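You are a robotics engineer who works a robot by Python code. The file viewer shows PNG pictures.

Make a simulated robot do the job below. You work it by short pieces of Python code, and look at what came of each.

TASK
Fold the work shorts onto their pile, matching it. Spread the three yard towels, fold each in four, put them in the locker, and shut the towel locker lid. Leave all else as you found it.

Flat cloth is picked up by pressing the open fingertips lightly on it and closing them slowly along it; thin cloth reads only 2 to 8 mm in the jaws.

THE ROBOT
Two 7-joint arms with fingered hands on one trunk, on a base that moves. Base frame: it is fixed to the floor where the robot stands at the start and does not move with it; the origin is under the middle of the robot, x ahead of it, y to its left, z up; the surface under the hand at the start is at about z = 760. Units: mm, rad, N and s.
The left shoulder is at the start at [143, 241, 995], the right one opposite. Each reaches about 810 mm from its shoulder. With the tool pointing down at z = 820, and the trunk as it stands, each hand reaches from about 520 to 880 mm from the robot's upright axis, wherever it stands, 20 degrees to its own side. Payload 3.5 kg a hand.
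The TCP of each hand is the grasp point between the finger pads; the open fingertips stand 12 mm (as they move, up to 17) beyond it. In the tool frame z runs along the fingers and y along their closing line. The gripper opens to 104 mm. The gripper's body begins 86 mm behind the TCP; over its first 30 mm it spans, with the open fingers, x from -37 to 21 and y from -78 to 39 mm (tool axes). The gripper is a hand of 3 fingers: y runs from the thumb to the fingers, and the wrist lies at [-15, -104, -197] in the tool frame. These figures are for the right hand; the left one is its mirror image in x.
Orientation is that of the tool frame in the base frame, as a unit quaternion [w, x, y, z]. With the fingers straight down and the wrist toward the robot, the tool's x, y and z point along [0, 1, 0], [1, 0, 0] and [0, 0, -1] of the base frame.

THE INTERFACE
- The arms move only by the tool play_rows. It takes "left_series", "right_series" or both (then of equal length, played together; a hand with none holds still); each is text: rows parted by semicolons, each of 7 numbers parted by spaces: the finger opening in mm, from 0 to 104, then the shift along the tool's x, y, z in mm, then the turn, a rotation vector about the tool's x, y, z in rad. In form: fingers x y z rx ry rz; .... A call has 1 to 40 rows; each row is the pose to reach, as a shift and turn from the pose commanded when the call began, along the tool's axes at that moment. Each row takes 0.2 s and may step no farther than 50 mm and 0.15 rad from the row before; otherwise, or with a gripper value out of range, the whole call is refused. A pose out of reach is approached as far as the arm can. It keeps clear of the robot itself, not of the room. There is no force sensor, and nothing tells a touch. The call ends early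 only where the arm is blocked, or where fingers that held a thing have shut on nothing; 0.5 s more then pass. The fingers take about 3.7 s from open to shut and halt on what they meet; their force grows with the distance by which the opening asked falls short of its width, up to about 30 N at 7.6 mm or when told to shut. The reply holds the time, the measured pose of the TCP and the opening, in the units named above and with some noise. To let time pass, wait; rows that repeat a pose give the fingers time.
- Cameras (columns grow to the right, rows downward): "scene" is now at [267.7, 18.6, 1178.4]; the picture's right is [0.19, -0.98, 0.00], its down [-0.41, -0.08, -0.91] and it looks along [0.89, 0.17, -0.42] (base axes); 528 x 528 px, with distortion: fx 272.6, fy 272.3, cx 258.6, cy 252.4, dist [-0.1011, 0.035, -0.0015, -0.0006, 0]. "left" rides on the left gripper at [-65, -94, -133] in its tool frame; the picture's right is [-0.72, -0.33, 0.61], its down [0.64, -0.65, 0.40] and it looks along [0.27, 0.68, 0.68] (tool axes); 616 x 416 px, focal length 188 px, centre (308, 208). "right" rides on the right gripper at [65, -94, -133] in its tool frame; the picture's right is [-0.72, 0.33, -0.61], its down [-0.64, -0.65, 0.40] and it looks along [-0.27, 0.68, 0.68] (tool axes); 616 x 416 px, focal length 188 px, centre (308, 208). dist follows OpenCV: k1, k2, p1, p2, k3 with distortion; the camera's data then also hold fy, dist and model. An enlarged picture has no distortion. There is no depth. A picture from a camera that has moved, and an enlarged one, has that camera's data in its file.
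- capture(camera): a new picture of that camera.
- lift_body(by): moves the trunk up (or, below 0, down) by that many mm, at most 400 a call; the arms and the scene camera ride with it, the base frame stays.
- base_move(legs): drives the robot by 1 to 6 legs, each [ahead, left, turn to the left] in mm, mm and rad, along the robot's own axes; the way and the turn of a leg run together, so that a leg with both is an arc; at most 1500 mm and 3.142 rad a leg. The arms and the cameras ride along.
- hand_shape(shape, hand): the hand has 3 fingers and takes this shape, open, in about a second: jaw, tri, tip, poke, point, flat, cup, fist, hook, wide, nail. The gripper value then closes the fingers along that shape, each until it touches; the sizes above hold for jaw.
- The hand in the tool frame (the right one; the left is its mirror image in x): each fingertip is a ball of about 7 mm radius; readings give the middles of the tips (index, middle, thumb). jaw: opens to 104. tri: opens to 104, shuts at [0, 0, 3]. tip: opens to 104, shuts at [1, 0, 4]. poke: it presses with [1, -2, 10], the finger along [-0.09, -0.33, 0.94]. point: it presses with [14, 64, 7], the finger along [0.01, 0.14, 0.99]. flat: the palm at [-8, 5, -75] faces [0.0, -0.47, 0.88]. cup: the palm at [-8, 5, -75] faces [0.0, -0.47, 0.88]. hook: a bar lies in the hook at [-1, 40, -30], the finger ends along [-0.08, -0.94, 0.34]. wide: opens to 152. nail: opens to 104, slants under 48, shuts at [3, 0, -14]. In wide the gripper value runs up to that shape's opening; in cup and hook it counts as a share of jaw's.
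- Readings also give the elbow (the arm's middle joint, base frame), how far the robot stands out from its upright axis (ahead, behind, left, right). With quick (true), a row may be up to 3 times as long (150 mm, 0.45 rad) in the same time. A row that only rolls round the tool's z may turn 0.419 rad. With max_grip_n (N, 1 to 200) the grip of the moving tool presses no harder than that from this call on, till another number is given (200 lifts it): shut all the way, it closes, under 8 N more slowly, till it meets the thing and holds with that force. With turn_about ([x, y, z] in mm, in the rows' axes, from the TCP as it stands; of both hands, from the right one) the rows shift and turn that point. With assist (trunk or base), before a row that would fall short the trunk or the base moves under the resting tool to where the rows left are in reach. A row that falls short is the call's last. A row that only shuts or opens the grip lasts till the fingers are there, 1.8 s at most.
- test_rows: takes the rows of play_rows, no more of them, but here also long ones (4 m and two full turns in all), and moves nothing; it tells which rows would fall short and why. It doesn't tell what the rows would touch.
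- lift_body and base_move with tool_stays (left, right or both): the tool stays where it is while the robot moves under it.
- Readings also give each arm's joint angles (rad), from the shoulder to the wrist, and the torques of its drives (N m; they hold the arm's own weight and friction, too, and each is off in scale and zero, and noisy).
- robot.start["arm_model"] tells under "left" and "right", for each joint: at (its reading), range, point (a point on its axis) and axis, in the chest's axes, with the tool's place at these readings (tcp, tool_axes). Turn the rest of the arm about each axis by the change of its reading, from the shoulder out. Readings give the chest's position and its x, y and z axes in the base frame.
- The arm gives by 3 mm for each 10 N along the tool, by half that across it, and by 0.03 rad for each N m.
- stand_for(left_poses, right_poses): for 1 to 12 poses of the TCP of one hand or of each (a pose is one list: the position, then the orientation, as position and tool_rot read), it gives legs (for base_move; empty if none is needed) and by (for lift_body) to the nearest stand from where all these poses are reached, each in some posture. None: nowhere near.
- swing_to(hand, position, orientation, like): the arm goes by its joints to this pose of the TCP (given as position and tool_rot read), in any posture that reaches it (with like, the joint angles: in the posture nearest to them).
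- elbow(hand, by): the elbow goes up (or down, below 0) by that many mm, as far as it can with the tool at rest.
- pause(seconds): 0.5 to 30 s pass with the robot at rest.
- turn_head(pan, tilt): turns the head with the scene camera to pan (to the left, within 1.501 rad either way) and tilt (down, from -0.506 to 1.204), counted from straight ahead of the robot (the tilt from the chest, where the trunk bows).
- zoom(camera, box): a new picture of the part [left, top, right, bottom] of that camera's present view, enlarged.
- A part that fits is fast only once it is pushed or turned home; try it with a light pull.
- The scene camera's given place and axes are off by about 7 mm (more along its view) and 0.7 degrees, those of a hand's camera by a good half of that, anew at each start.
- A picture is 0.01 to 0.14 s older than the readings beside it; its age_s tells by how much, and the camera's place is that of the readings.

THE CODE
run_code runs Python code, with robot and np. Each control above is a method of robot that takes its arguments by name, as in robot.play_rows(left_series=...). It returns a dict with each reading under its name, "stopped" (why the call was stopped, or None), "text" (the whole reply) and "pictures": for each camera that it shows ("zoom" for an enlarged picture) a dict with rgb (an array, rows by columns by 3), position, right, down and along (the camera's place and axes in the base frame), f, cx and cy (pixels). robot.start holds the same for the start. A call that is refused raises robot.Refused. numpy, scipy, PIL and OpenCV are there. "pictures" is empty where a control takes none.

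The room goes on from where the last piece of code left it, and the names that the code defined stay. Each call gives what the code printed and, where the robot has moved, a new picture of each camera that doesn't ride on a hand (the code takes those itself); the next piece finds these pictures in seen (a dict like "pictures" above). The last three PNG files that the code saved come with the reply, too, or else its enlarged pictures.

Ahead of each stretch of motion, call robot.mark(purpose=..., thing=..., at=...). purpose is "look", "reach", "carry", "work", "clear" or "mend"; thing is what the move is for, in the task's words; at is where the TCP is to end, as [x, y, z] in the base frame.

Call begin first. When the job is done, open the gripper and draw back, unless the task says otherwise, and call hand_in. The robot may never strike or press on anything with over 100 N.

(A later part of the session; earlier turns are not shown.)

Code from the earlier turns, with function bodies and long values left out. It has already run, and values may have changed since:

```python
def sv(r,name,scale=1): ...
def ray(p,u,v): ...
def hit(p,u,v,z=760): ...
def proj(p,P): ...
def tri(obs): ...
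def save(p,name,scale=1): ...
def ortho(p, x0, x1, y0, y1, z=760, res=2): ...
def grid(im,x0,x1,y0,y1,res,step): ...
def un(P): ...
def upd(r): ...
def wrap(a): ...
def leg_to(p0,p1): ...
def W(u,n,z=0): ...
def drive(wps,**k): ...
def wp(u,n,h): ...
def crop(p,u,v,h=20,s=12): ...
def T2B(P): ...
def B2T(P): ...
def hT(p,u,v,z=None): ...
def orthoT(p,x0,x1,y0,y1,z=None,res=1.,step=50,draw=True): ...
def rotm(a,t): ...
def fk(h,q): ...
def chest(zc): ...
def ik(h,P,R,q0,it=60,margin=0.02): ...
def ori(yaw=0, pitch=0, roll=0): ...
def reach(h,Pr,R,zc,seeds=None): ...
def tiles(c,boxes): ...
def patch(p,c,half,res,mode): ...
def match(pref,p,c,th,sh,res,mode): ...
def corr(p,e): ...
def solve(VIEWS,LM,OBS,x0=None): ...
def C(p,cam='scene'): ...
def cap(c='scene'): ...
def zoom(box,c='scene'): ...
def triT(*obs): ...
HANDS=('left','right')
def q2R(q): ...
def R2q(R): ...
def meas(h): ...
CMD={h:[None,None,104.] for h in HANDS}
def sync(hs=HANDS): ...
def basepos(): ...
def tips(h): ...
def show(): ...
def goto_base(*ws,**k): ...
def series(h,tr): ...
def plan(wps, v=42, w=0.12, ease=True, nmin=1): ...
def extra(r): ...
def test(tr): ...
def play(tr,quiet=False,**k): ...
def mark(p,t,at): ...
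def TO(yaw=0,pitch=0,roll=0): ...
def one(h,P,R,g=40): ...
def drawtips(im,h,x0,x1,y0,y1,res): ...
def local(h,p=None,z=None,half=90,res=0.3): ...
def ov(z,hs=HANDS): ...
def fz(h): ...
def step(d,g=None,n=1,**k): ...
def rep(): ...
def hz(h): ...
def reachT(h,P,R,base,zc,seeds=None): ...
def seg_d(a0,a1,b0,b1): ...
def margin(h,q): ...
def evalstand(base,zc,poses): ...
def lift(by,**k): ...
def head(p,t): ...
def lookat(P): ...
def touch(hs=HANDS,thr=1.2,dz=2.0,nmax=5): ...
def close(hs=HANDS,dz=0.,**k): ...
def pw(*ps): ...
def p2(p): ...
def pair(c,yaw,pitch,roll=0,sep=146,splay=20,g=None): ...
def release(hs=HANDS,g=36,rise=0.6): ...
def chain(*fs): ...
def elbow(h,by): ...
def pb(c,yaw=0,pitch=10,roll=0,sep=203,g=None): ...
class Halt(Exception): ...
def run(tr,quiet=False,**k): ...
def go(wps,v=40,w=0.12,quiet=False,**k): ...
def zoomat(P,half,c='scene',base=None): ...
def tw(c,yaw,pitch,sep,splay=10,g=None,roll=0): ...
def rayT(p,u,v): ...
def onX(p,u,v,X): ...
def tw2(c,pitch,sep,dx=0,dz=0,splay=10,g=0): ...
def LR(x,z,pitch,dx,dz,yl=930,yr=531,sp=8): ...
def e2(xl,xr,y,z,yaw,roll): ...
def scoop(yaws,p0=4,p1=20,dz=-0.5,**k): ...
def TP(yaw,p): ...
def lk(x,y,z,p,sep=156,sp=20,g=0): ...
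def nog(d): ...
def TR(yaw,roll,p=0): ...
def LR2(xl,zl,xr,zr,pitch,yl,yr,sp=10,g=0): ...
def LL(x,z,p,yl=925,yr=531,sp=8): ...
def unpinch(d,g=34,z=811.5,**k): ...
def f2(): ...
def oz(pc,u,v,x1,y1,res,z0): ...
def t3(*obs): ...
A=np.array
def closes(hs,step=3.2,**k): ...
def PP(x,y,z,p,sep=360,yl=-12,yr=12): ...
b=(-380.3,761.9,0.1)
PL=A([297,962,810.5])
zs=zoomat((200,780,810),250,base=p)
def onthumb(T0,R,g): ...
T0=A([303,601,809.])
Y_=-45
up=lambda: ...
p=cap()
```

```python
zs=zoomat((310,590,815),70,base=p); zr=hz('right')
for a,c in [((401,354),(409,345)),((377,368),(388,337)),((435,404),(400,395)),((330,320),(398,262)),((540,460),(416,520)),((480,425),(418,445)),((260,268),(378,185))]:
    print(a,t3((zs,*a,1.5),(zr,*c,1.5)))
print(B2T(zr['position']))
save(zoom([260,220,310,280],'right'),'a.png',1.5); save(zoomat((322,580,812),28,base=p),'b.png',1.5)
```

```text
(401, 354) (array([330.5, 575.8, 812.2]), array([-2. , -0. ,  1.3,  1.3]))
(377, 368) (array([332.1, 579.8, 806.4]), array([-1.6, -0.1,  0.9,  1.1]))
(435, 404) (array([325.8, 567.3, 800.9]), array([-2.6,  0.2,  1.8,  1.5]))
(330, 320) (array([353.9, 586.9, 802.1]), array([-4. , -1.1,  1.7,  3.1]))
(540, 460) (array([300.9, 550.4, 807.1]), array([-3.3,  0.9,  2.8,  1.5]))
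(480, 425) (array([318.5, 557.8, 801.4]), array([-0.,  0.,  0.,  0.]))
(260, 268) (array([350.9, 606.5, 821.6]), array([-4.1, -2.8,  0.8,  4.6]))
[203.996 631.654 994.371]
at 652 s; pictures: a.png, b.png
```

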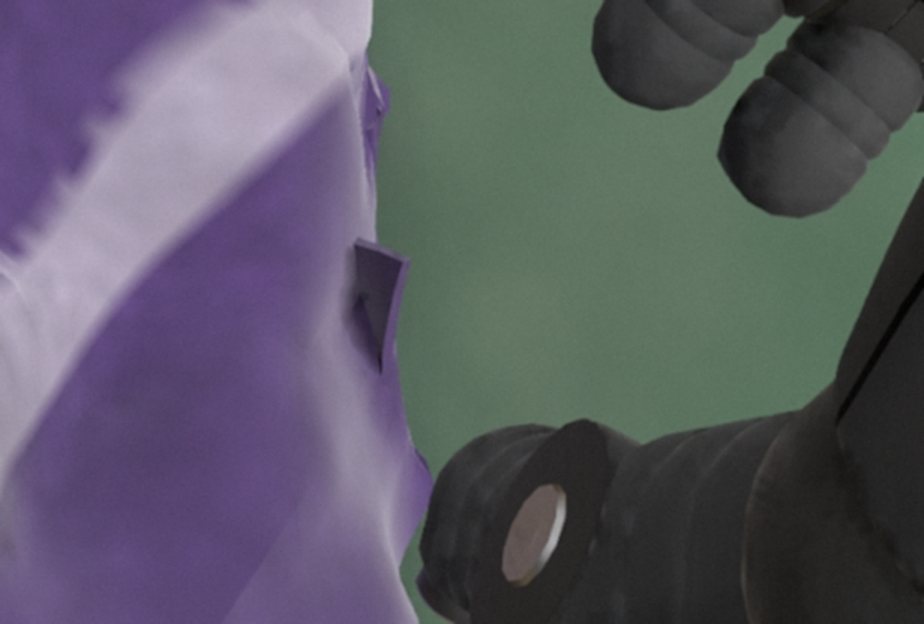

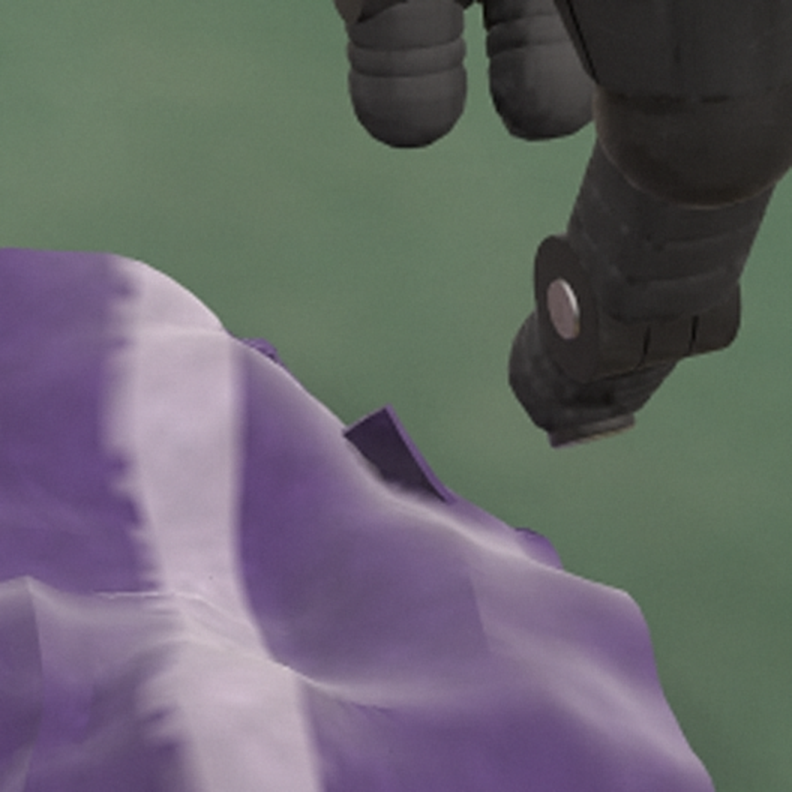

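```python
mark('work','purple yard towel (spread its corner)',(325,578,811))
Rr=TP(-44,1); yd=A([np.cos(np.radians(-44)),np.sin(np.radians(-44)),0])
F0=A([330,574,0]); g0=34; C0=F0-yd*(g0/2+7)+[0,0,811.5]
tr=chain(lambda:plan({'right':[(C0+[0,0,32],Rr,g0),(C0+[0,0,14],Rr,g0),(C0,Rr,g0)]},v=20,w=0.14),
         lambda:{'right':[(C0+yd*(5*i/2),Rr,g0+5*i) for i in range(1,8)]},
         lambda:plan({'right':[(C0+yd*17+[0,0,22],Rr,64),((320,578,858),TP(-5,3),44),((316,578,862),TP(4,3),36)]},v=22,w=0.14))
run(tr)
p=cap(); save(zoomat((320,585,810),70,base=p),'c.png',1.5)
save(np.hstack([local('left',z=804,half=75,res=0.25),local('right',z=804,half=75,res=0.25)]),'b.png')
zs=zoomat((200,780,810),250,base=p); save(orthoT(zs,20,400,520,1040,z=808,res=0.5),'a.png')
```

```text
left [297.5 961.8 813.8] err [ 0.5 -0.2  3.3] rot [-0.  -0.1 -0.1] grip 33.9 tipz [810.1 810.4 809.3] elb [ -51. 1134. 1033.] q [ 1.26  0.55 -1.24  1.26  0.7  -0.95  0.75]
right [315.2 577.2 861.3] err [-0.8 -0.8 -0.7] rot [-0.2 -0.3 -0.1] grip 35.7 tipz [858.1 858.9 856.9] elb [ -21.  398. 1121.] q [ 1.66  0.51 -1.76  1.22  1.   -0.82  0.94]
base [-380.3  761.9    0.1] chest 1154.4 t 657.2
at 657 s; pictures: scene, c.png, b.png, a.png
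```

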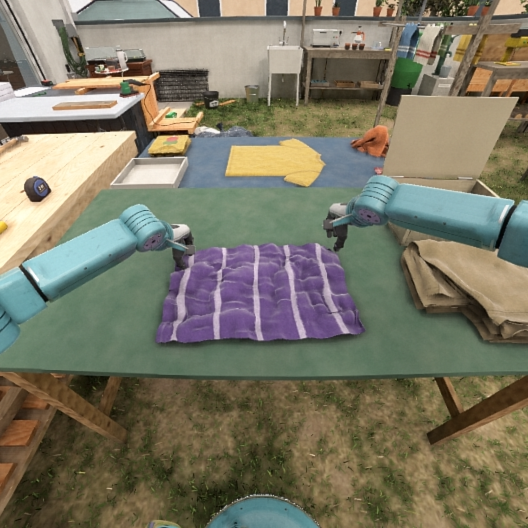

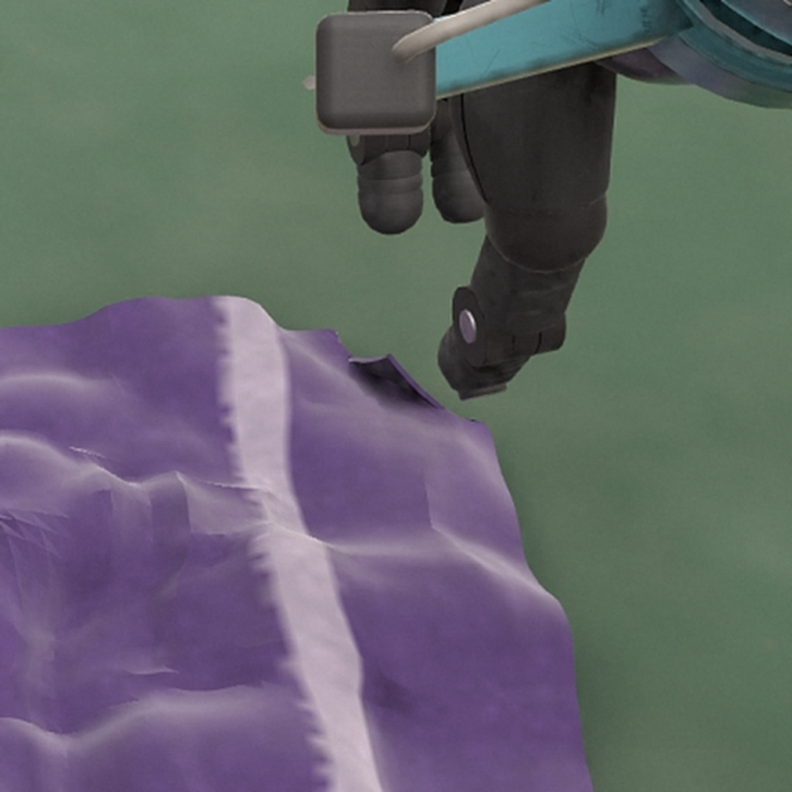

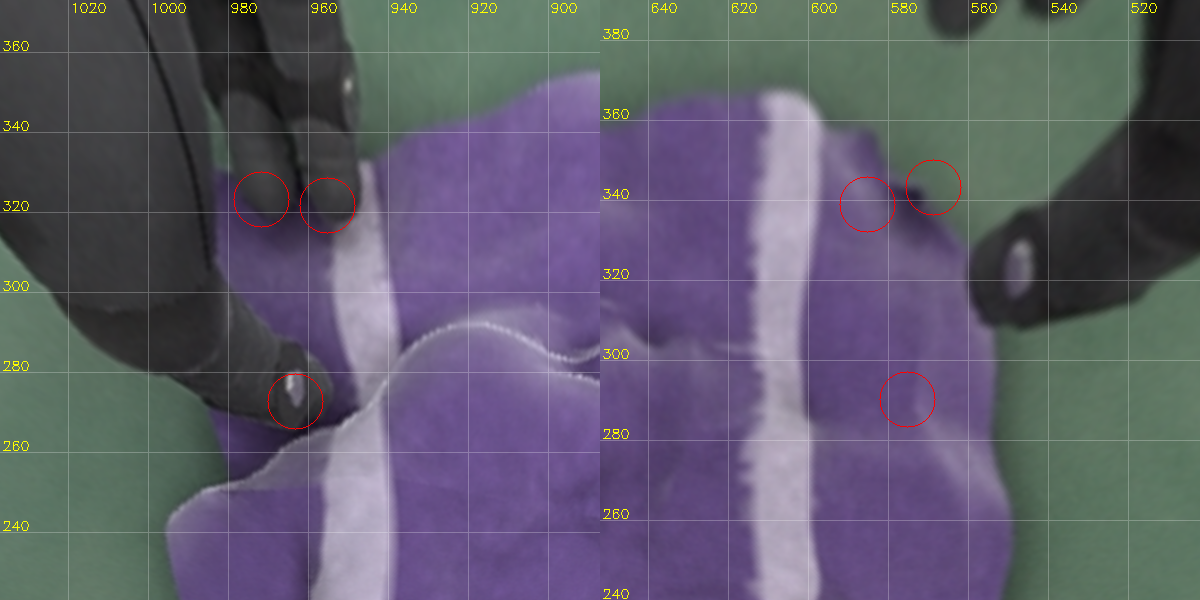

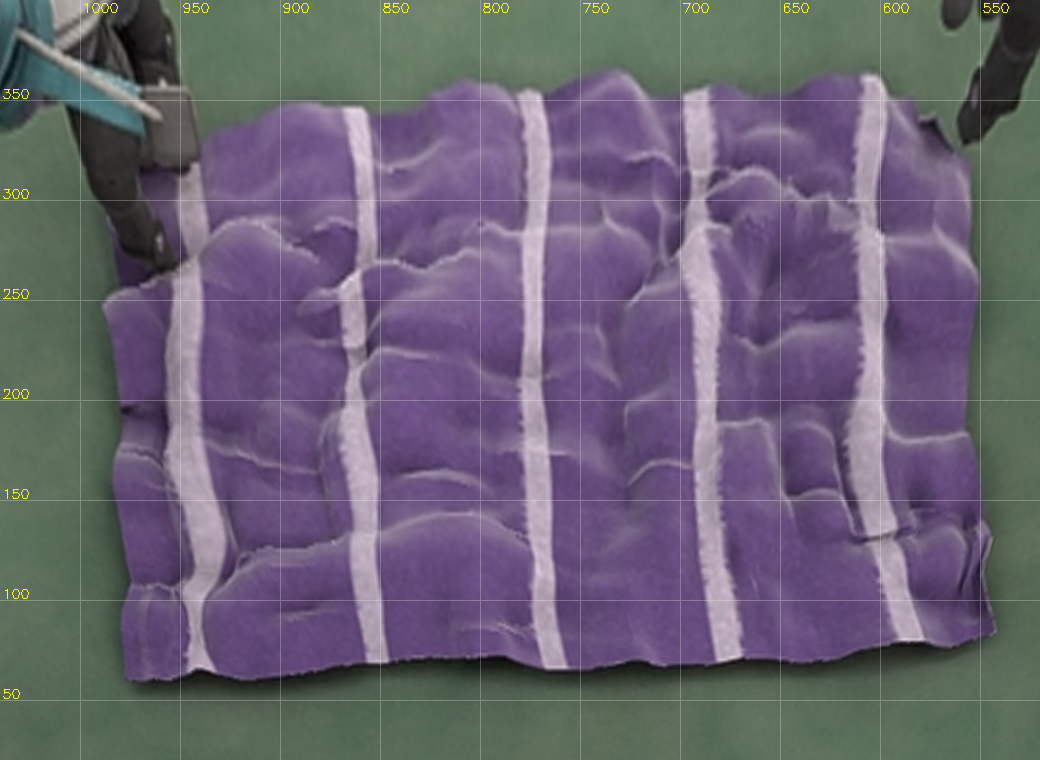

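```python
mark('reach','purple yard towel (far corners)',(321,594,809.5))
PR=A([321,594,809.5]); PL=A([297,962,809.8])
CMD['left'][2]=34
go({'right':[(PR+[0,0,22],TP(4,3),35),(PR,TP(4,3),35)]},v=20,quiet=True)
save(local('right',z=804,half=60,res=0.25),'b.png')
CMD['left'][0]=PL.copy()
closes(HANDS,step=4.0)
mark('work','purple yard towel (first fold)',(262,778,1082))
try: go({'left':[(PL+[-1,0,20],TP(-4,4),0),(PL+[-8,0,55],TP(-6,8),0)],'right':[(PR+[-2,0,20],TP(4,4),0),(PR+[-14,1,55],TP(6,8),0)]},v=16)
except Halt as e: print(e); sync(); CMD['left'][2]=CMD['right'][2]=0
save(np.hstack([hz('left')['rgb'],hz('right')['rgb']]),'c.png',1.2)
```

```text
left [297.6 961.  812.8] err [ 0.6 -1.   3. ] rot [ 0.1 -0.3 -0.1] grip 0.0 tipz [809.6 808.8 809.7] elb [ -51. 1133. 1032.] q [ 1.26  0.54 -1.24  1.26  0.7  -0.95  0.75]
right [321.3 594.1 812.1] err [0.3 0.1 2.6] rot [ 0.1 -0.5 -0.2] grip 2.7 tipz [808.6 811.1 812.8] elb [ -15.  425. 1090.] q [ 1.55  0.41 -1.76  1.08  0.94 -0.74  0.96]
base [-380.3  761.9    0.1] chest 1154.4 t 663.3
left [290.1 961.  867.5] err [ 1.1 -1.   2.7] rot [ 0.  -0.3 -0.1] grip 0.0 tipz [864.  864.2 863.5] elb [ -61. 1160. 1045.] q [ 1.28  0.64 -1.19  1.47  0.66 -1.01  0.79]
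right [306.4 595.1 863.6] err [-0.6  0.1 -0.9] rot [0.  0.1 0.1] grip 2.4 tipz [861.9 862.4 864.2] elb [ -26.  388. 1116.] q [ 1.64  0.55 -1.76  1.36  0.83 -0.8   1.09]
base [-380.3  761.9    0.1] chest 1154.2 t 665.0
at 665 s; pictures: scene, b.png, c.png
```

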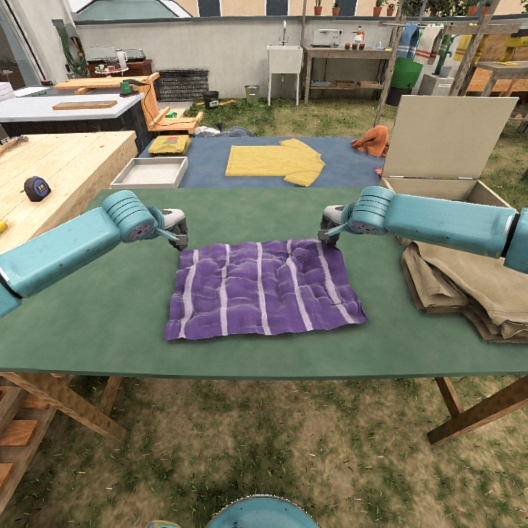

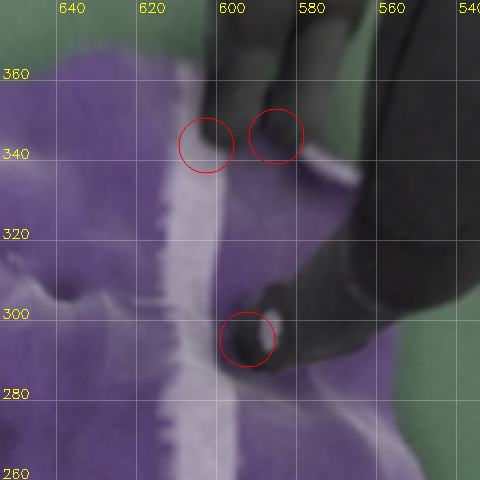

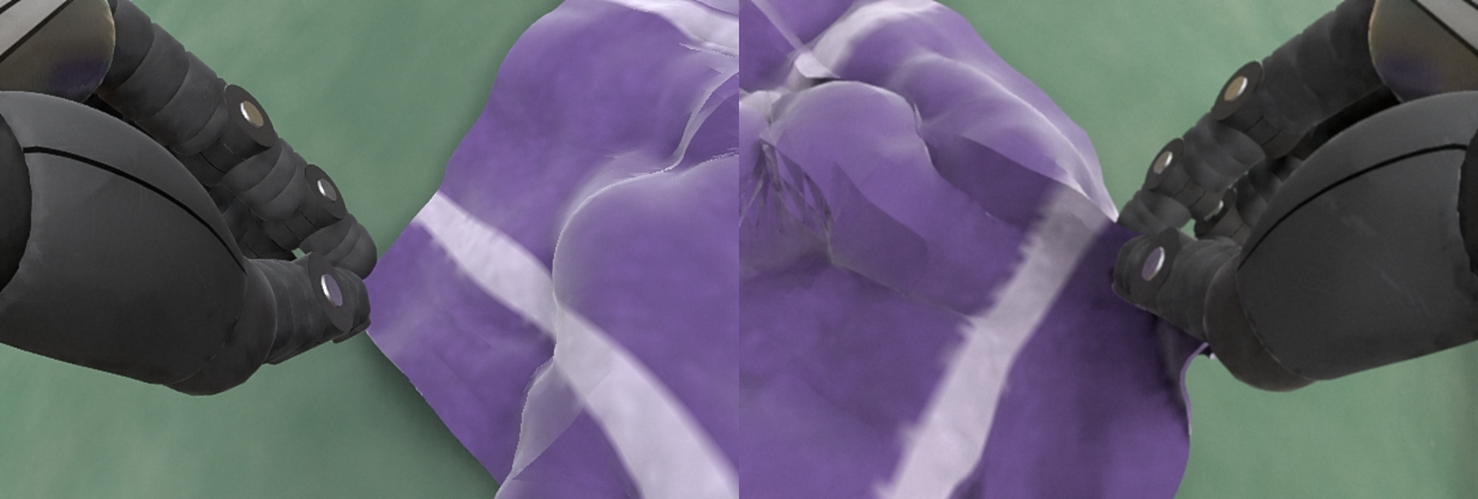

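```python
save(local('left',z=803,half=90,res=0.25),'b.png')
p=cap(); zs=zoomat((200,780,810),250,base=p); save(orthoT(zs,20,420,520,1040,z=808,res=0.5),'a.png')
```

```text
at 665 s; pictures: b.png, a.png
```

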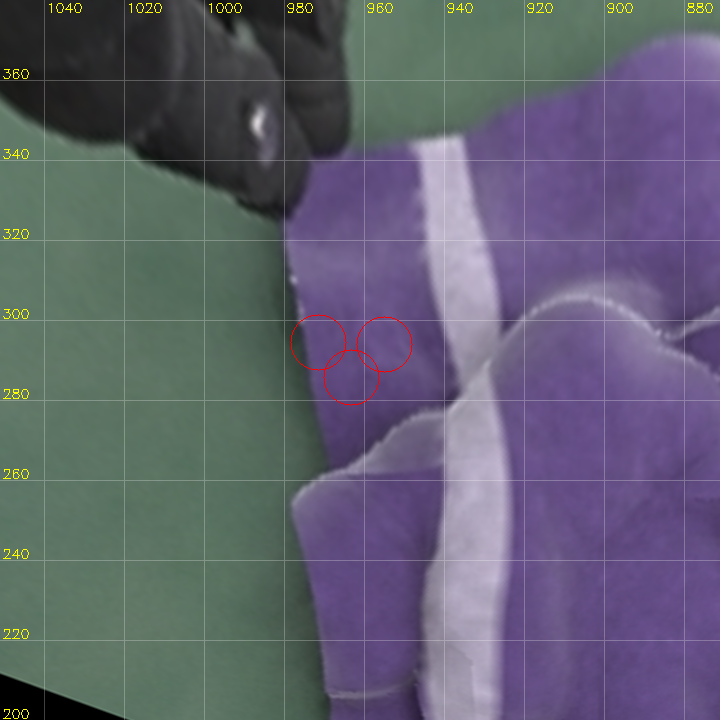

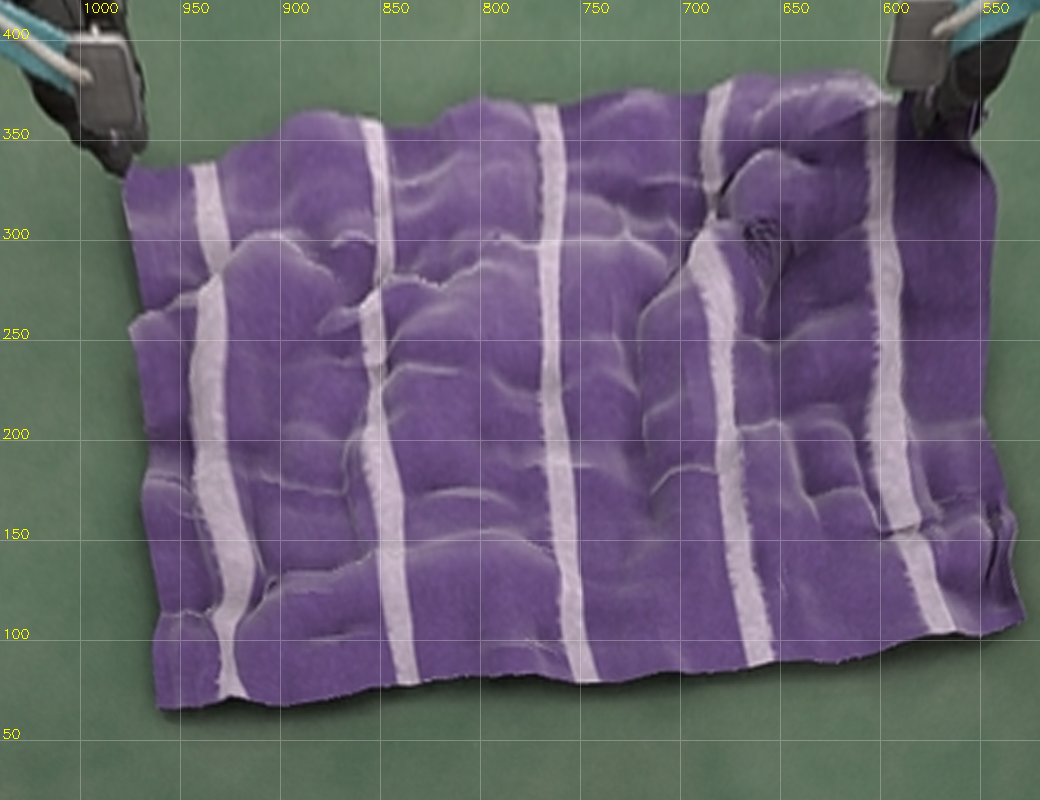

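```python
mark('mend','purple yard towel (far-left corner)',(304,953,809))
PL=A([304,953,809.2])
tr=chain(lambda:plan({'left':[((297,957,855),TP(-2,5),22),(PL+[0,0,24],TP(2,2.5),40)]},v=16,nmin=7),lambda:plan({'left':[(PL,TP(2,2.5),40)]},v=14))
run(tr)
save(local('left',z=804,half=60,res=0.25),'b.png')
closes(['left'],step=3.4)
save(hz('left'),'c.png',1.5)
```

```text
left [305.5 951.5 813.6] err [ 1.5 -1.5  4.4] rot [ 0.1 -0.5 -0.2] grip 38.7 tipz [810.3 811.2 808.8] elb [ -43. 1115. 1028.] q [ 1.26  0.47 -1.21  1.21  0.62 -1.02  0.85]
right [306.  595.  863.4] err [-1.  -0.  -1.1] rot [0.  0.1 0.1] grip 2.4 tipz [861.7 862.2 864. ] elb [ -25.  389. 1116.] q [ 1.64  0.55 -1.76  1.35  0.83 -0.8   1.09]
base [-380.3  761.9    0.1] chest 1154.3 t 667.7
left [305.5 951.3 813. ] err [ 1.5 -1.7  3.8] rot [ 0.1 -0.5 -0.2] grip 0.0 tipz [809.  809.2 809. ] elb [ -43. 1115. 1028.] q [ 1.25  0.47 -1.21  1.21  0.62 -1.02  0.85]
right [306.1 595.  863.2] err [-0.9  0.  -1.3] rot [0.  0.1 0.1] grip 2.4 tipz [861.5 862.  863.8] elb [ -25.  389. 1116.] q [ 1.64  0.55 -1.76  1.35  0.83 -0.8   1.09]
base [-380.3  761.9    0.1] chest 1154.2 t 671.6
at 672 s; pictures: scene, b.png, c.png
```

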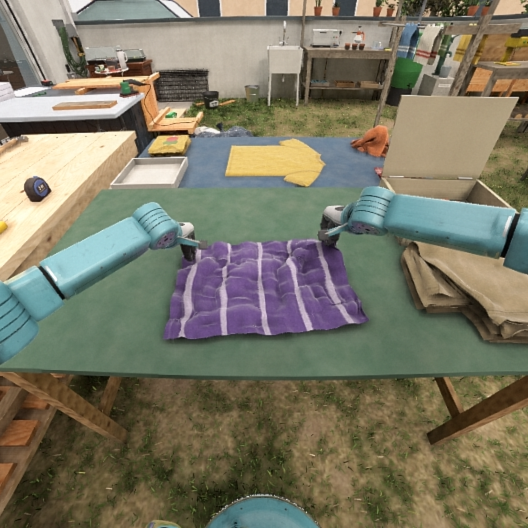

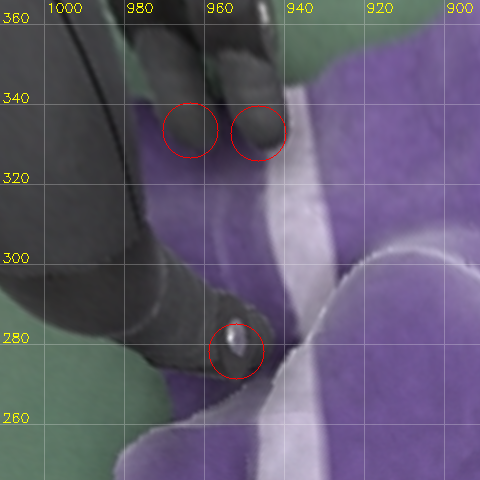

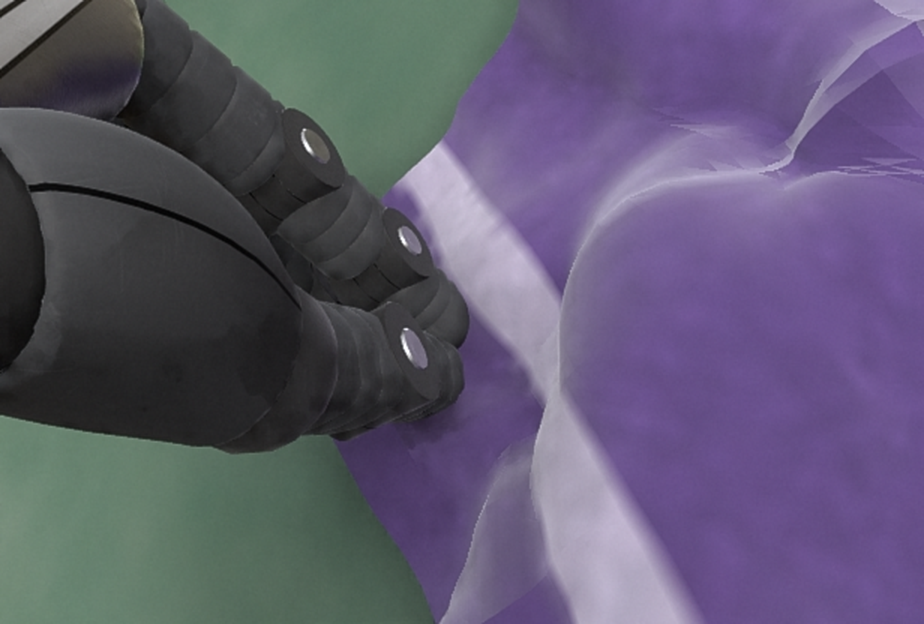

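```python
print(evalstand(b,1154,[{'left':(A([330,918,811.]),TP(y,2))} for y in (-45,-55,-65,-75)]))
mark('mend','purple yard towel (far-left corner)',(328,920,811))
go({'left':[((305,952,835),TP(-5,3),10),((326,922,856),TP(-55,3),42)]},v=20,w=0.13)
p=cap(); l=cap('left')
zs=zoomat((325,925,812),60,base=p); zl=zoomat((325,925,812),60,'left',base=l)
save(zs,'a.png',1.5); save(zl,'b.png',1.5); save(local('left',l,z=808,half=75,res=0.25),'c.png')
```

```text
['0.55,e0.6', 'Xl', 'Xl', 'Xl']
left [326.8 920.7 859.1] err [ 0.8 -1.3  3.1] rot [-0.  -0.1 -0.1] grip 40.2 tipz [857.2 856.6 854.4] elb [  -4. 1044. 1081.] q [ 1.46  0.22 -1.03  0.44  1.59 -1.06 -0.96]
right [306.2 595.2 863.1] err [-0.8  0.2 -1.4] rot [0.  0.1 0.1] grip 2.4 tipz [861.4 861.9 863.7] elb [ -25.  389. 1116.] q [ 1.64  0.55 -1.76  1.36  0.83 -0.81  1.09]
base [-380.3  761.9    0.1] chest 1153.9 t 674.2
at 674 s; pictures: scene, a.png, b.png, c.png
```

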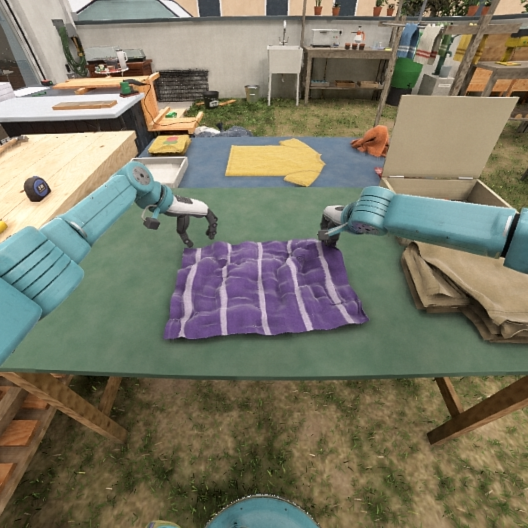

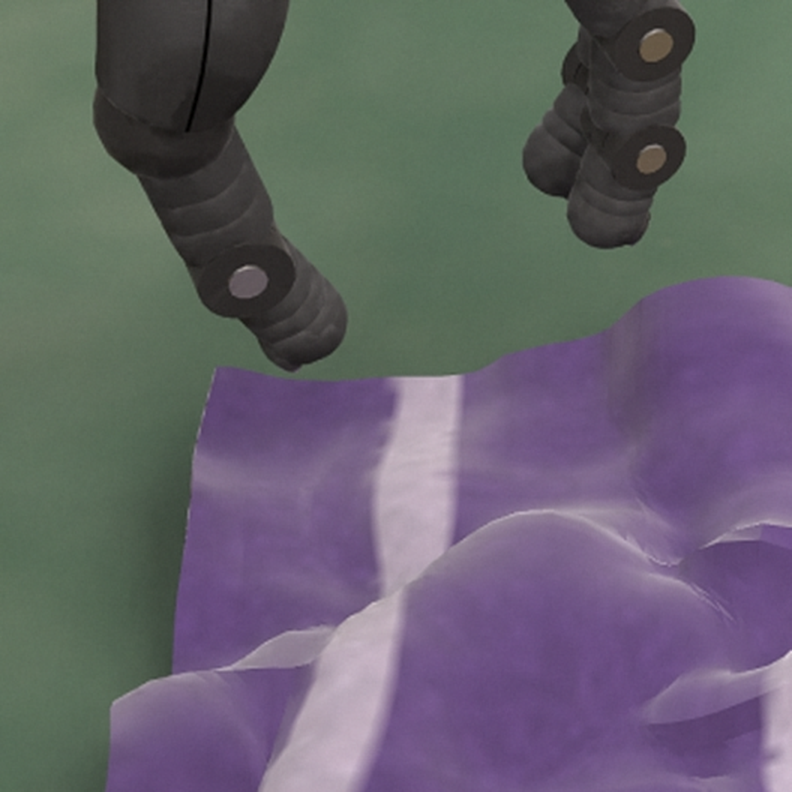

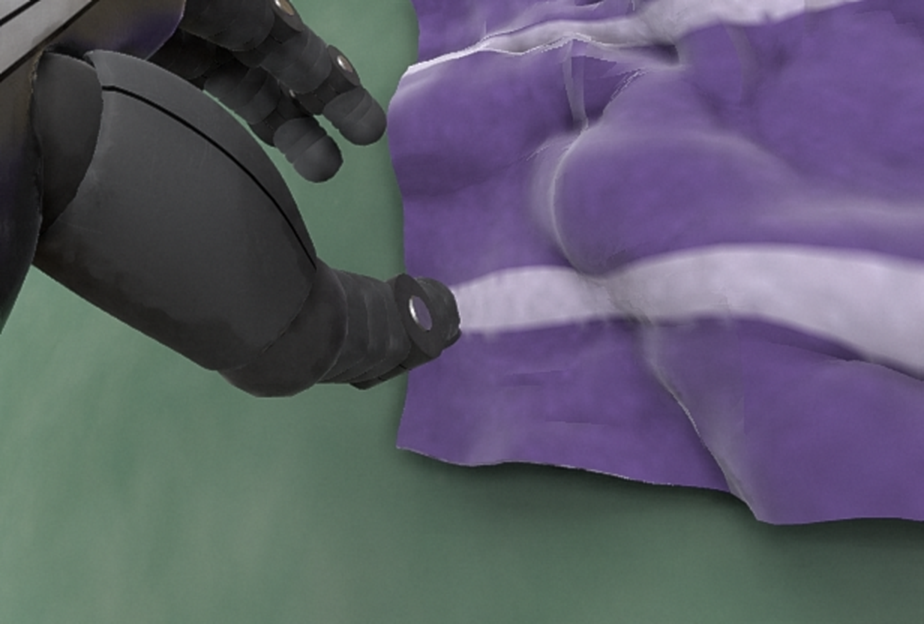

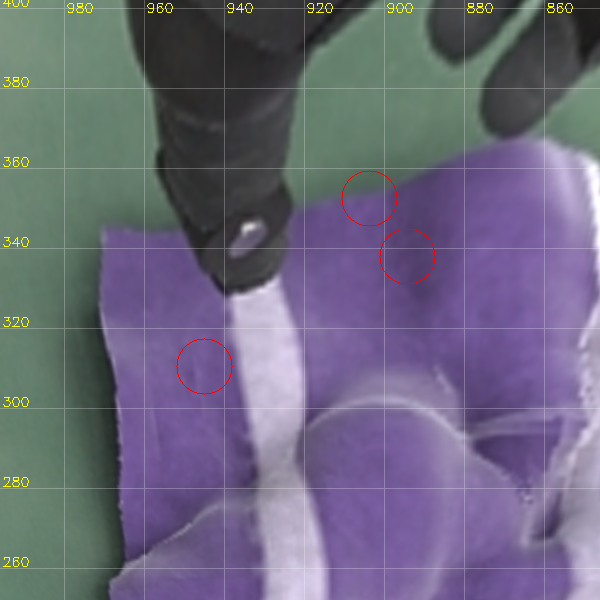

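```python
for a,c in [((217,368),(398,446)),((195,462),(490,465)),((174,670),(728,492)),((112,706),(758,520)),((510,354),(404,215)),((605,333),(403,192))]:
    print(a,t3((zs,*a,1.5),(zl,*c,1.5)))
save(zoomat((320,965,805),30,base=p),'a.png',1.5); save(zoomat((320,962,805),30,'left',base=l),'b.png',1.5)
```

```text
(217, 368) (array([342.2, 969.9, 811.2]), array([-0.9,  0.9, -0.6, -0.8]))
(195, 462) (array([313.5, 968.6, 813.3]), array([-3.9,  2.7, -2. , -3.5]))
(174, 670) (array([261.6, 963. , 812.4]), array([-8.4,  3.6, -4.6, -8.5]))
(112, 706) (array([255.3, 969.4, 811.9]), array([ 3.3, -1.3,  1.9,  3.6]))
(510, 354) (array([338.2, 910.8, 822.4]), array([  4.4, -10.8,   6.3,   3.9]))
(605, 333) (array([352. , 897.5, 811.4]), array([ 0.1, -0.3,  0.2,  0.1]))
at 674 s; pictures: a.png, b.png
```

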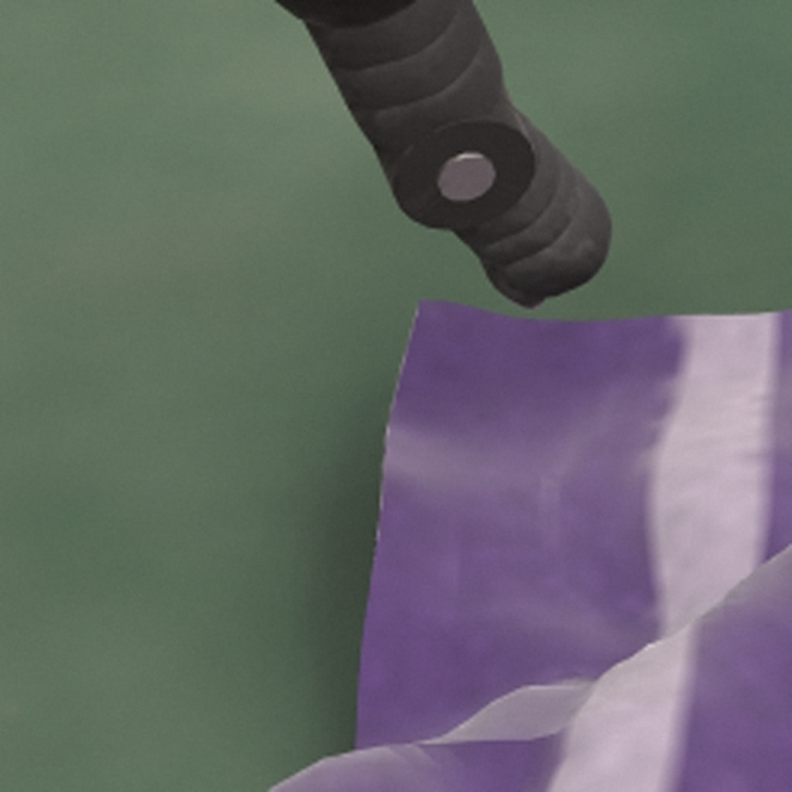

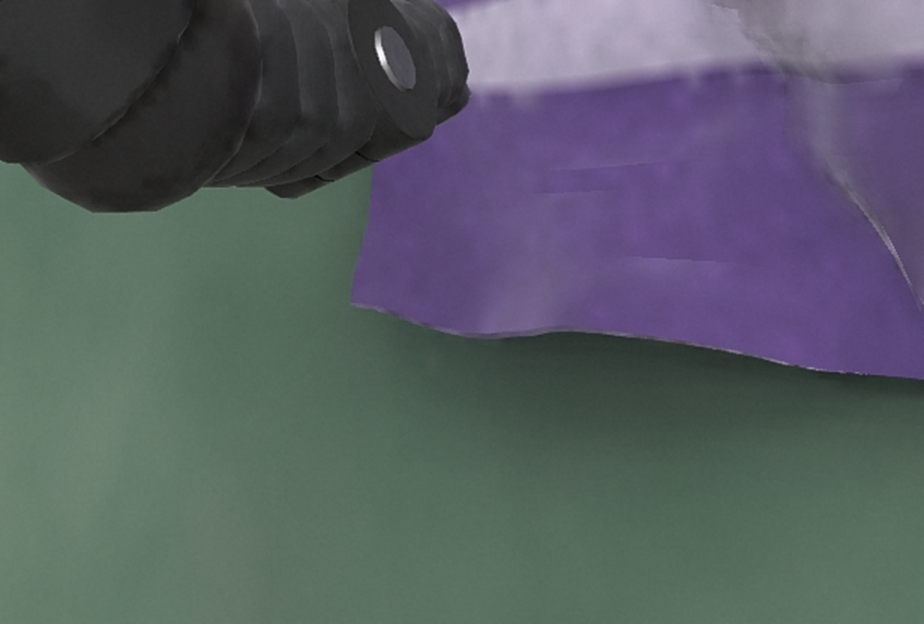

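```python
PL=A([308,957,810.3])
print(evalstand(b,1154,[{'left':(PL,TP(y,4))} for y in (-45,-50,-55,-60)]))
go({'left':[(PL+[2,-4,28],TP(-50,4),46),(PL,TP(-50,4),46)]},v=18)
save(local('left',z=808,half=60,res=0.25),'a.png')
scoop({'left':-50},p0=4,p1=14)
save(hz('left'),'b.png',1.5)
p=cap(); save(zoomat((315,950,812),60,base=p),'c.png',1.5)
```

```text
['0.84,e0.9', '0.74,e0.8', '0.62,e0.7', '0.45,e0.5']
left [309.6 955.9 814.4] err [ 1.6 -1.1  4.1] rot [ 0.  -0.5 -0.2] grip 45.0 tipz [813.  812.9 809.1] elb [ -30. 1096. 1040.] q [ 1.3   0.4  -1.02  0.72  1.54 -0.94 -0.84]
right [306.  595.  863.5] err [-1. -0. -1.] rot [0.  0.1 0.1] grip 2.4 tipz [861.8 862.3 864.1] elb [ -25.  389. 1116.] q [ 1.64  0.55 -1.76  1.36  0.83 -0.8   1.09]
base [-380.3  761.9    0.1] chest 1154.0 t 675.8
left [309.5 956.  814.3] err [ 1.5 -1.   4.5] rot [-0.3 -0.4 -0.1] grip 0.0 tipz [810.9 811.5 809.1] elb [ -49. 1118. 1021.] q [ 1.2   0.48 -0.96  0.82  1.7  -0.83 -0.96]
right [305.9 595.1 863.4] err [-1.1  0.1 -1.1] rot [0.  0.1 0.1] grip 2.4 tipz [861.7 862.2 864. ] elb [ -25.  389. 1116.] q [ 1.64  0.54 -1.76  1.35  0.83 -0.8   1.09]
base [-380.3  761.9    0.1] chest 1154.6 t 678.3
at 679 s; pictures: scene, a.png, b.png, c.png
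```

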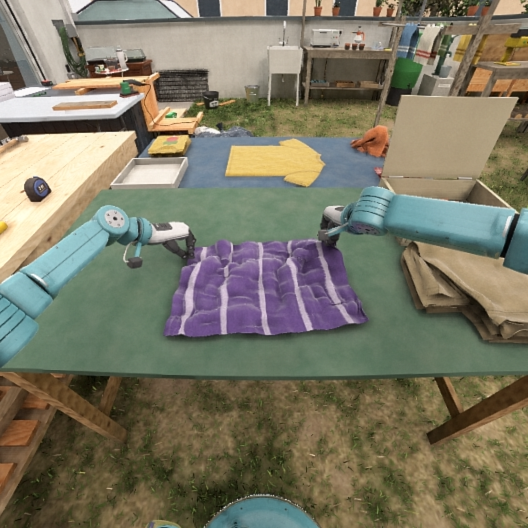

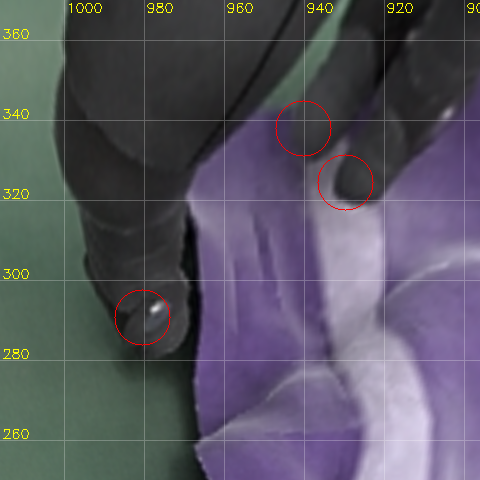

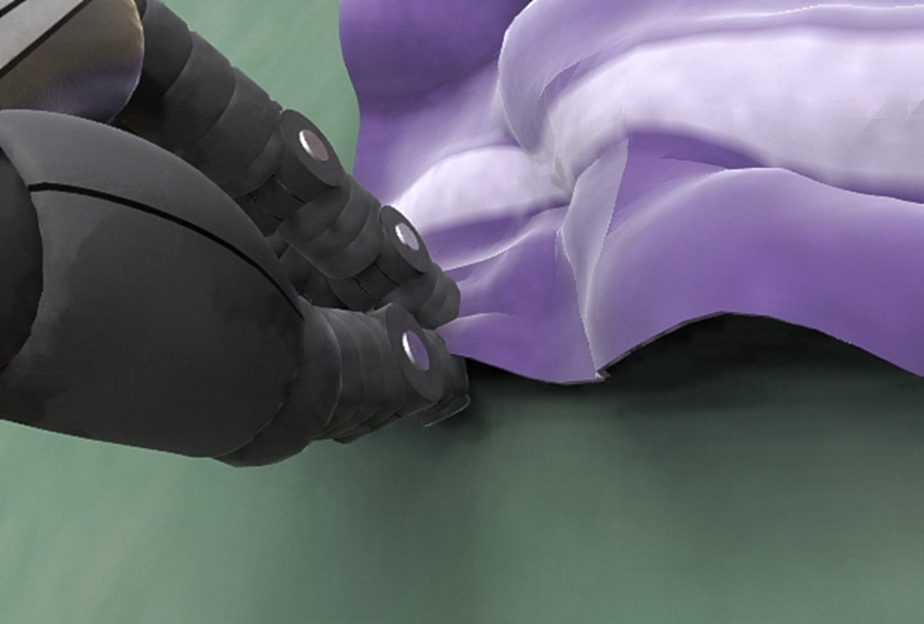

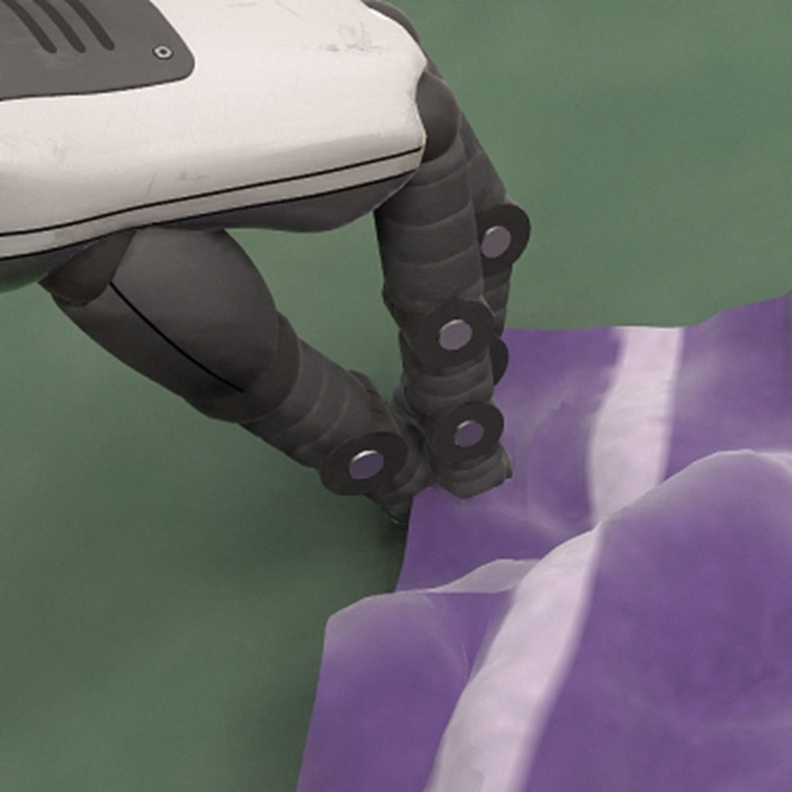

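```python
CMD['left'][0]=CMD['left'][0]+[0.9,-1.2,3.0]; CMD['right'][0]=CMD['right'][0]+[-1,0,-1.1]
go({'left':[((306,958,832),TP(-42,10),12),((310,940,846),TP(-6,3),38)]},v=16,w=0.12,)
save(local('left',z=807,half=70,res=0.25),'b.png')
```

```text
left [310.3 940.1 845.6] err [ 0.3  0.1 -0.4] rot [ 0.2 -0.5 -0.1] grip 35.7 tipz [843.3 842.7 841.5] elb [ -38. 1120. 1045.] q [ 1.32  0.49 -1.22  1.23  0.74 -1.    0.69]
right [306.2 595.2 863.3] err [ 0.2  0.2 -0.1] rot [0.  0.1 0.1] grip 2.4 tipz [861.6 862.1 863.9] elb [ -25.  389. 1116.] q [ 1.64  0.55 -1.76  1.35  0.83 -0.8   1.09]
base [-380.3  761.9    0.1] chest 1154.2 t 681.3
at 681 s; pictures: scene, b.png
```

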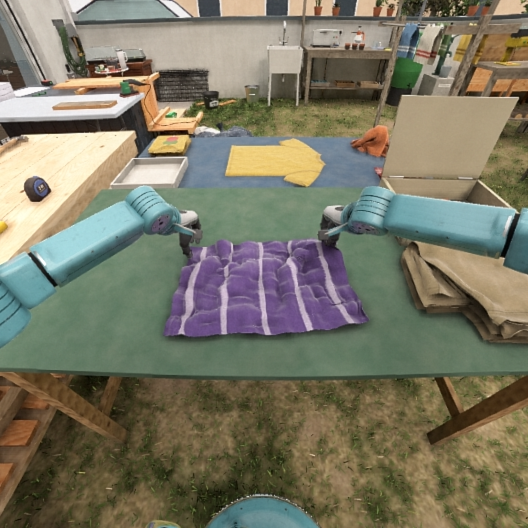

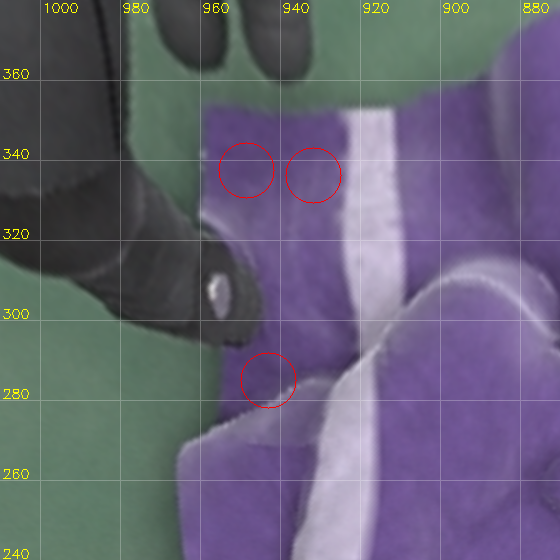

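```python
PL=A([317,938,809.3])
go({'left':[(PL+[0,0,16],TP(-6,3),38),(PL,TP(-6,3),38)]},v=14)
closes(['left'],step=4.0)
save(hz('left'),'b.png',1.5)
```

```text
left [317.6 937.6 813.8] err [ 0.6 -0.4  4.5] rot [ 0.2 -0.5 -0.3] grip 37.2 tipz [811.5 810.9 809.3] elb [ -37. 1104. 1033.] q [ 1.28  0.44 -1.22  1.11  0.72 -0.92  0.66]
right [305.5 594.9 863.8] err [-0.5 -0.1  0.4] rot [0.  0.1 0.1] grip 2.4 tipz [862.1 862.6 864.4] elb [ -26.  388. 1116.] q [ 1.64  0.54 -1.76  1.35  0.83 -0.8   1.09]
base [-380.3  761.9    0.1] chest 1154.4 t 682.5
left [317.9 937.9 810.6] err [ 0.9 -0.1  1.3] rot [-0.3 -0.5 -0.2] grip 3.9 tipz [808.2 809.  814.2] elb [ -37. 1104. 1031.] q [ 1.28  0.44 -1.22  1.11  0.72 -0.9   0.66]
right [306.  595.  863.3] err [-0.  -0.  -0.1] rot [0.  0.1 0.1] grip 2.4 tipz [861.6 862.1 863.9] elb [ -25.  389. 1116.] q [ 1.64  0.55 -1.76  1.35  0.83 -0.8   1.09]
base [-380.3  761.9    0.1] chest 1154.2 t 686.5
at 686 s; pictures: scene, b.png
```

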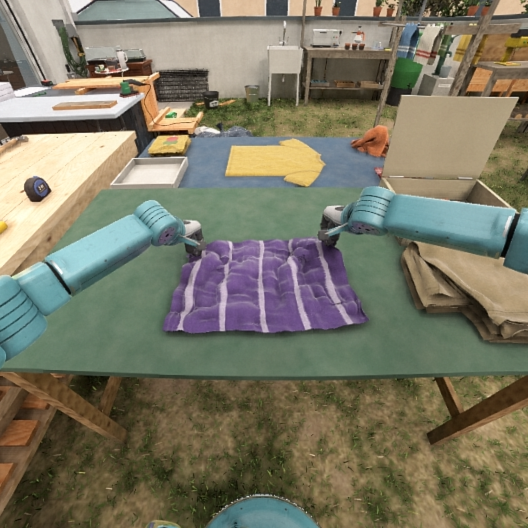

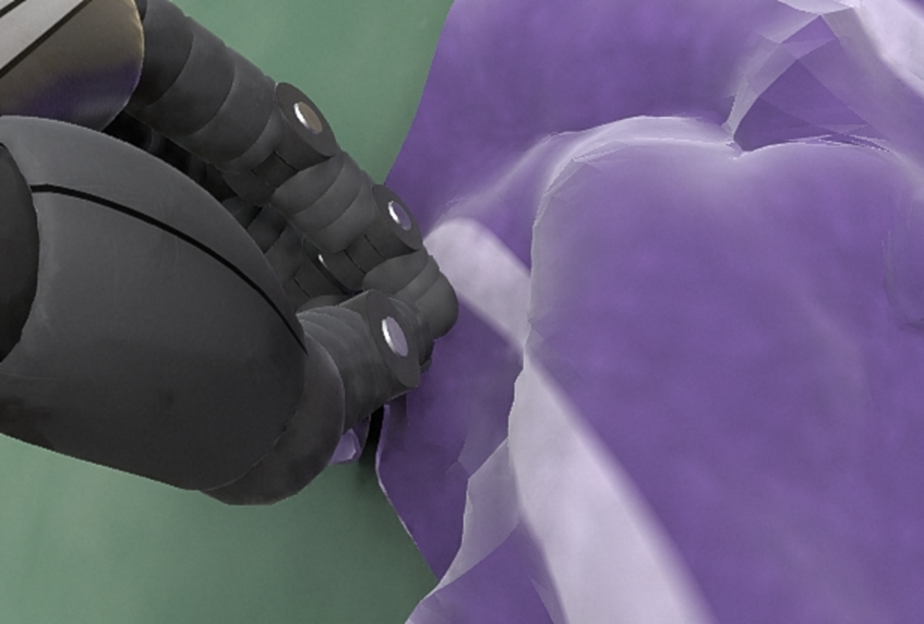

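```python
mark('work','purple yard towel (first fold)',(262,775,1082))
try: go({'left':[(PL+[-1,1,18],TP(-6,4),0),((305,945,863),TP(-7,8),0)]},v=14)
except Halt as e: print(e); sync(); CMD['left'][2]=CMD['right'][2]=0
save(np.hstack([hz('left')['rgb'],hz('right')['rgb']]),'c.png',1.2)
```

```text
left [305.3 944.3 862.8] err [ 0.3 -0.7 -0.2] rot [-0.1 -0.1 -0.2] grip 2.1 tipz [861.  861.8 864.3] elb [ -51. 1140. 1041.] q [ 1.28  0.56 -1.18  1.37  0.67 -0.98  0.74]
right [306.2 594.9 863.2] err [ 0.2 -0.1 -0.2] rot [0.  0.1 0.1] grip 2.4 tipz [861.5 862.  863.8] elb [ -26.  388. 1116.] q [ 1.64  0.55 -1.76  1.35  0.83 -0.8   1.09]
base [-380.3  761.9    0.1] chest 1154.2 t 688.1
at 688 s; pictures: scene, c.png
```

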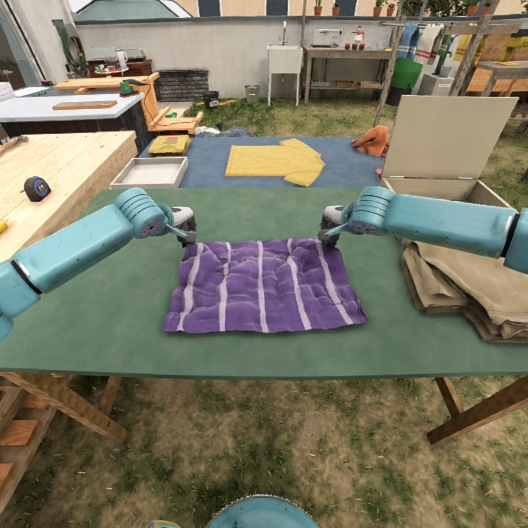

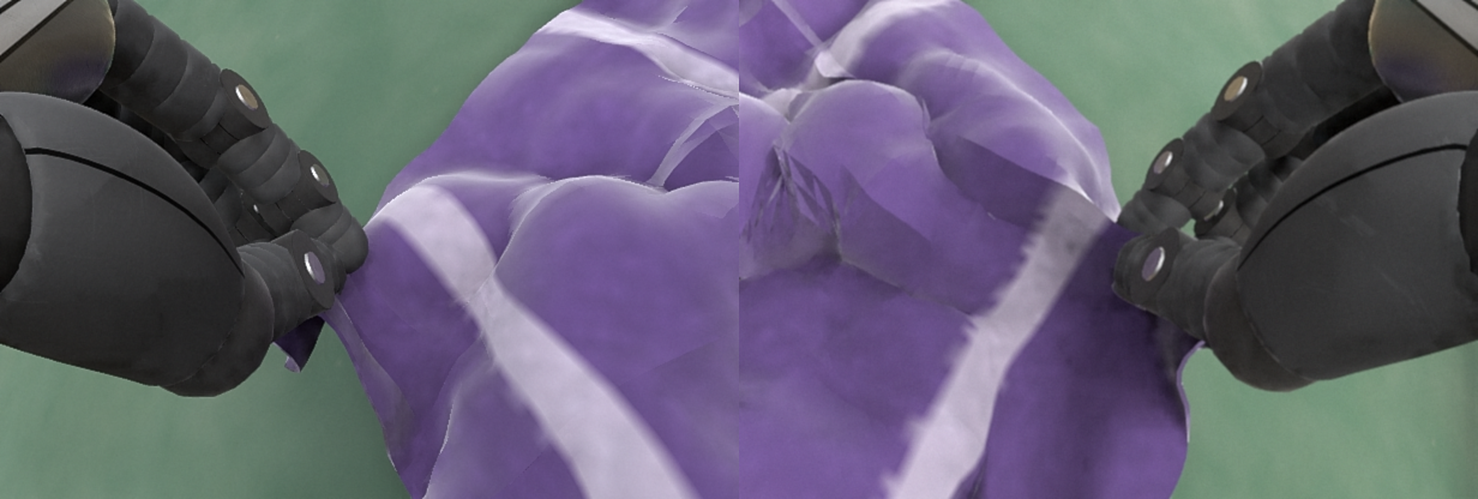

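```python
try: go(pw(PP(292,772,930,14,354,-8,8),PP(274,774,1010,22,360,-9,9),PP(262,775,1078,28,364,-10,10)),v=22)
except Halt as e: print(e); sync(); CMD['left'][2]=CMD['right'][2]=0
p=cap(); l=cap('left'); r=cap('right')
zs=zoom([130,140,400,310]); save(zs,'a.png',2)
save(np.hstack([l['rgb'],r['rgb']]),'c.png',1.3)
```

```text
left [ 261.4  956.7 1077.7] err [-0.6 -0.3 -0.3] rot [ 0.  -0.4 -0.1] grip 2.1 tipz [1078.6 1077.4 1080. ] elb [ -81. 1209. 1102.] q [ 1.45  0.84 -1.02  1.92  0.66 -1.14  0.86]
right [ 261.8  591.9 1077.8] err [-0.2 -1.1 -0.2] rot [ 0.  -0.1  0.2] grip 2.1 tipz [1079.7 1078.  1078. ] elb [ -77.  315. 1188.] q [ 1.92  0.84 -1.62  1.91  0.7  -0.98  1.2 ]
base [-380.3  761.9    0.1] chest 1154.2 t 690.9
at 691 s; pictures: scene, a.png, c.png
```

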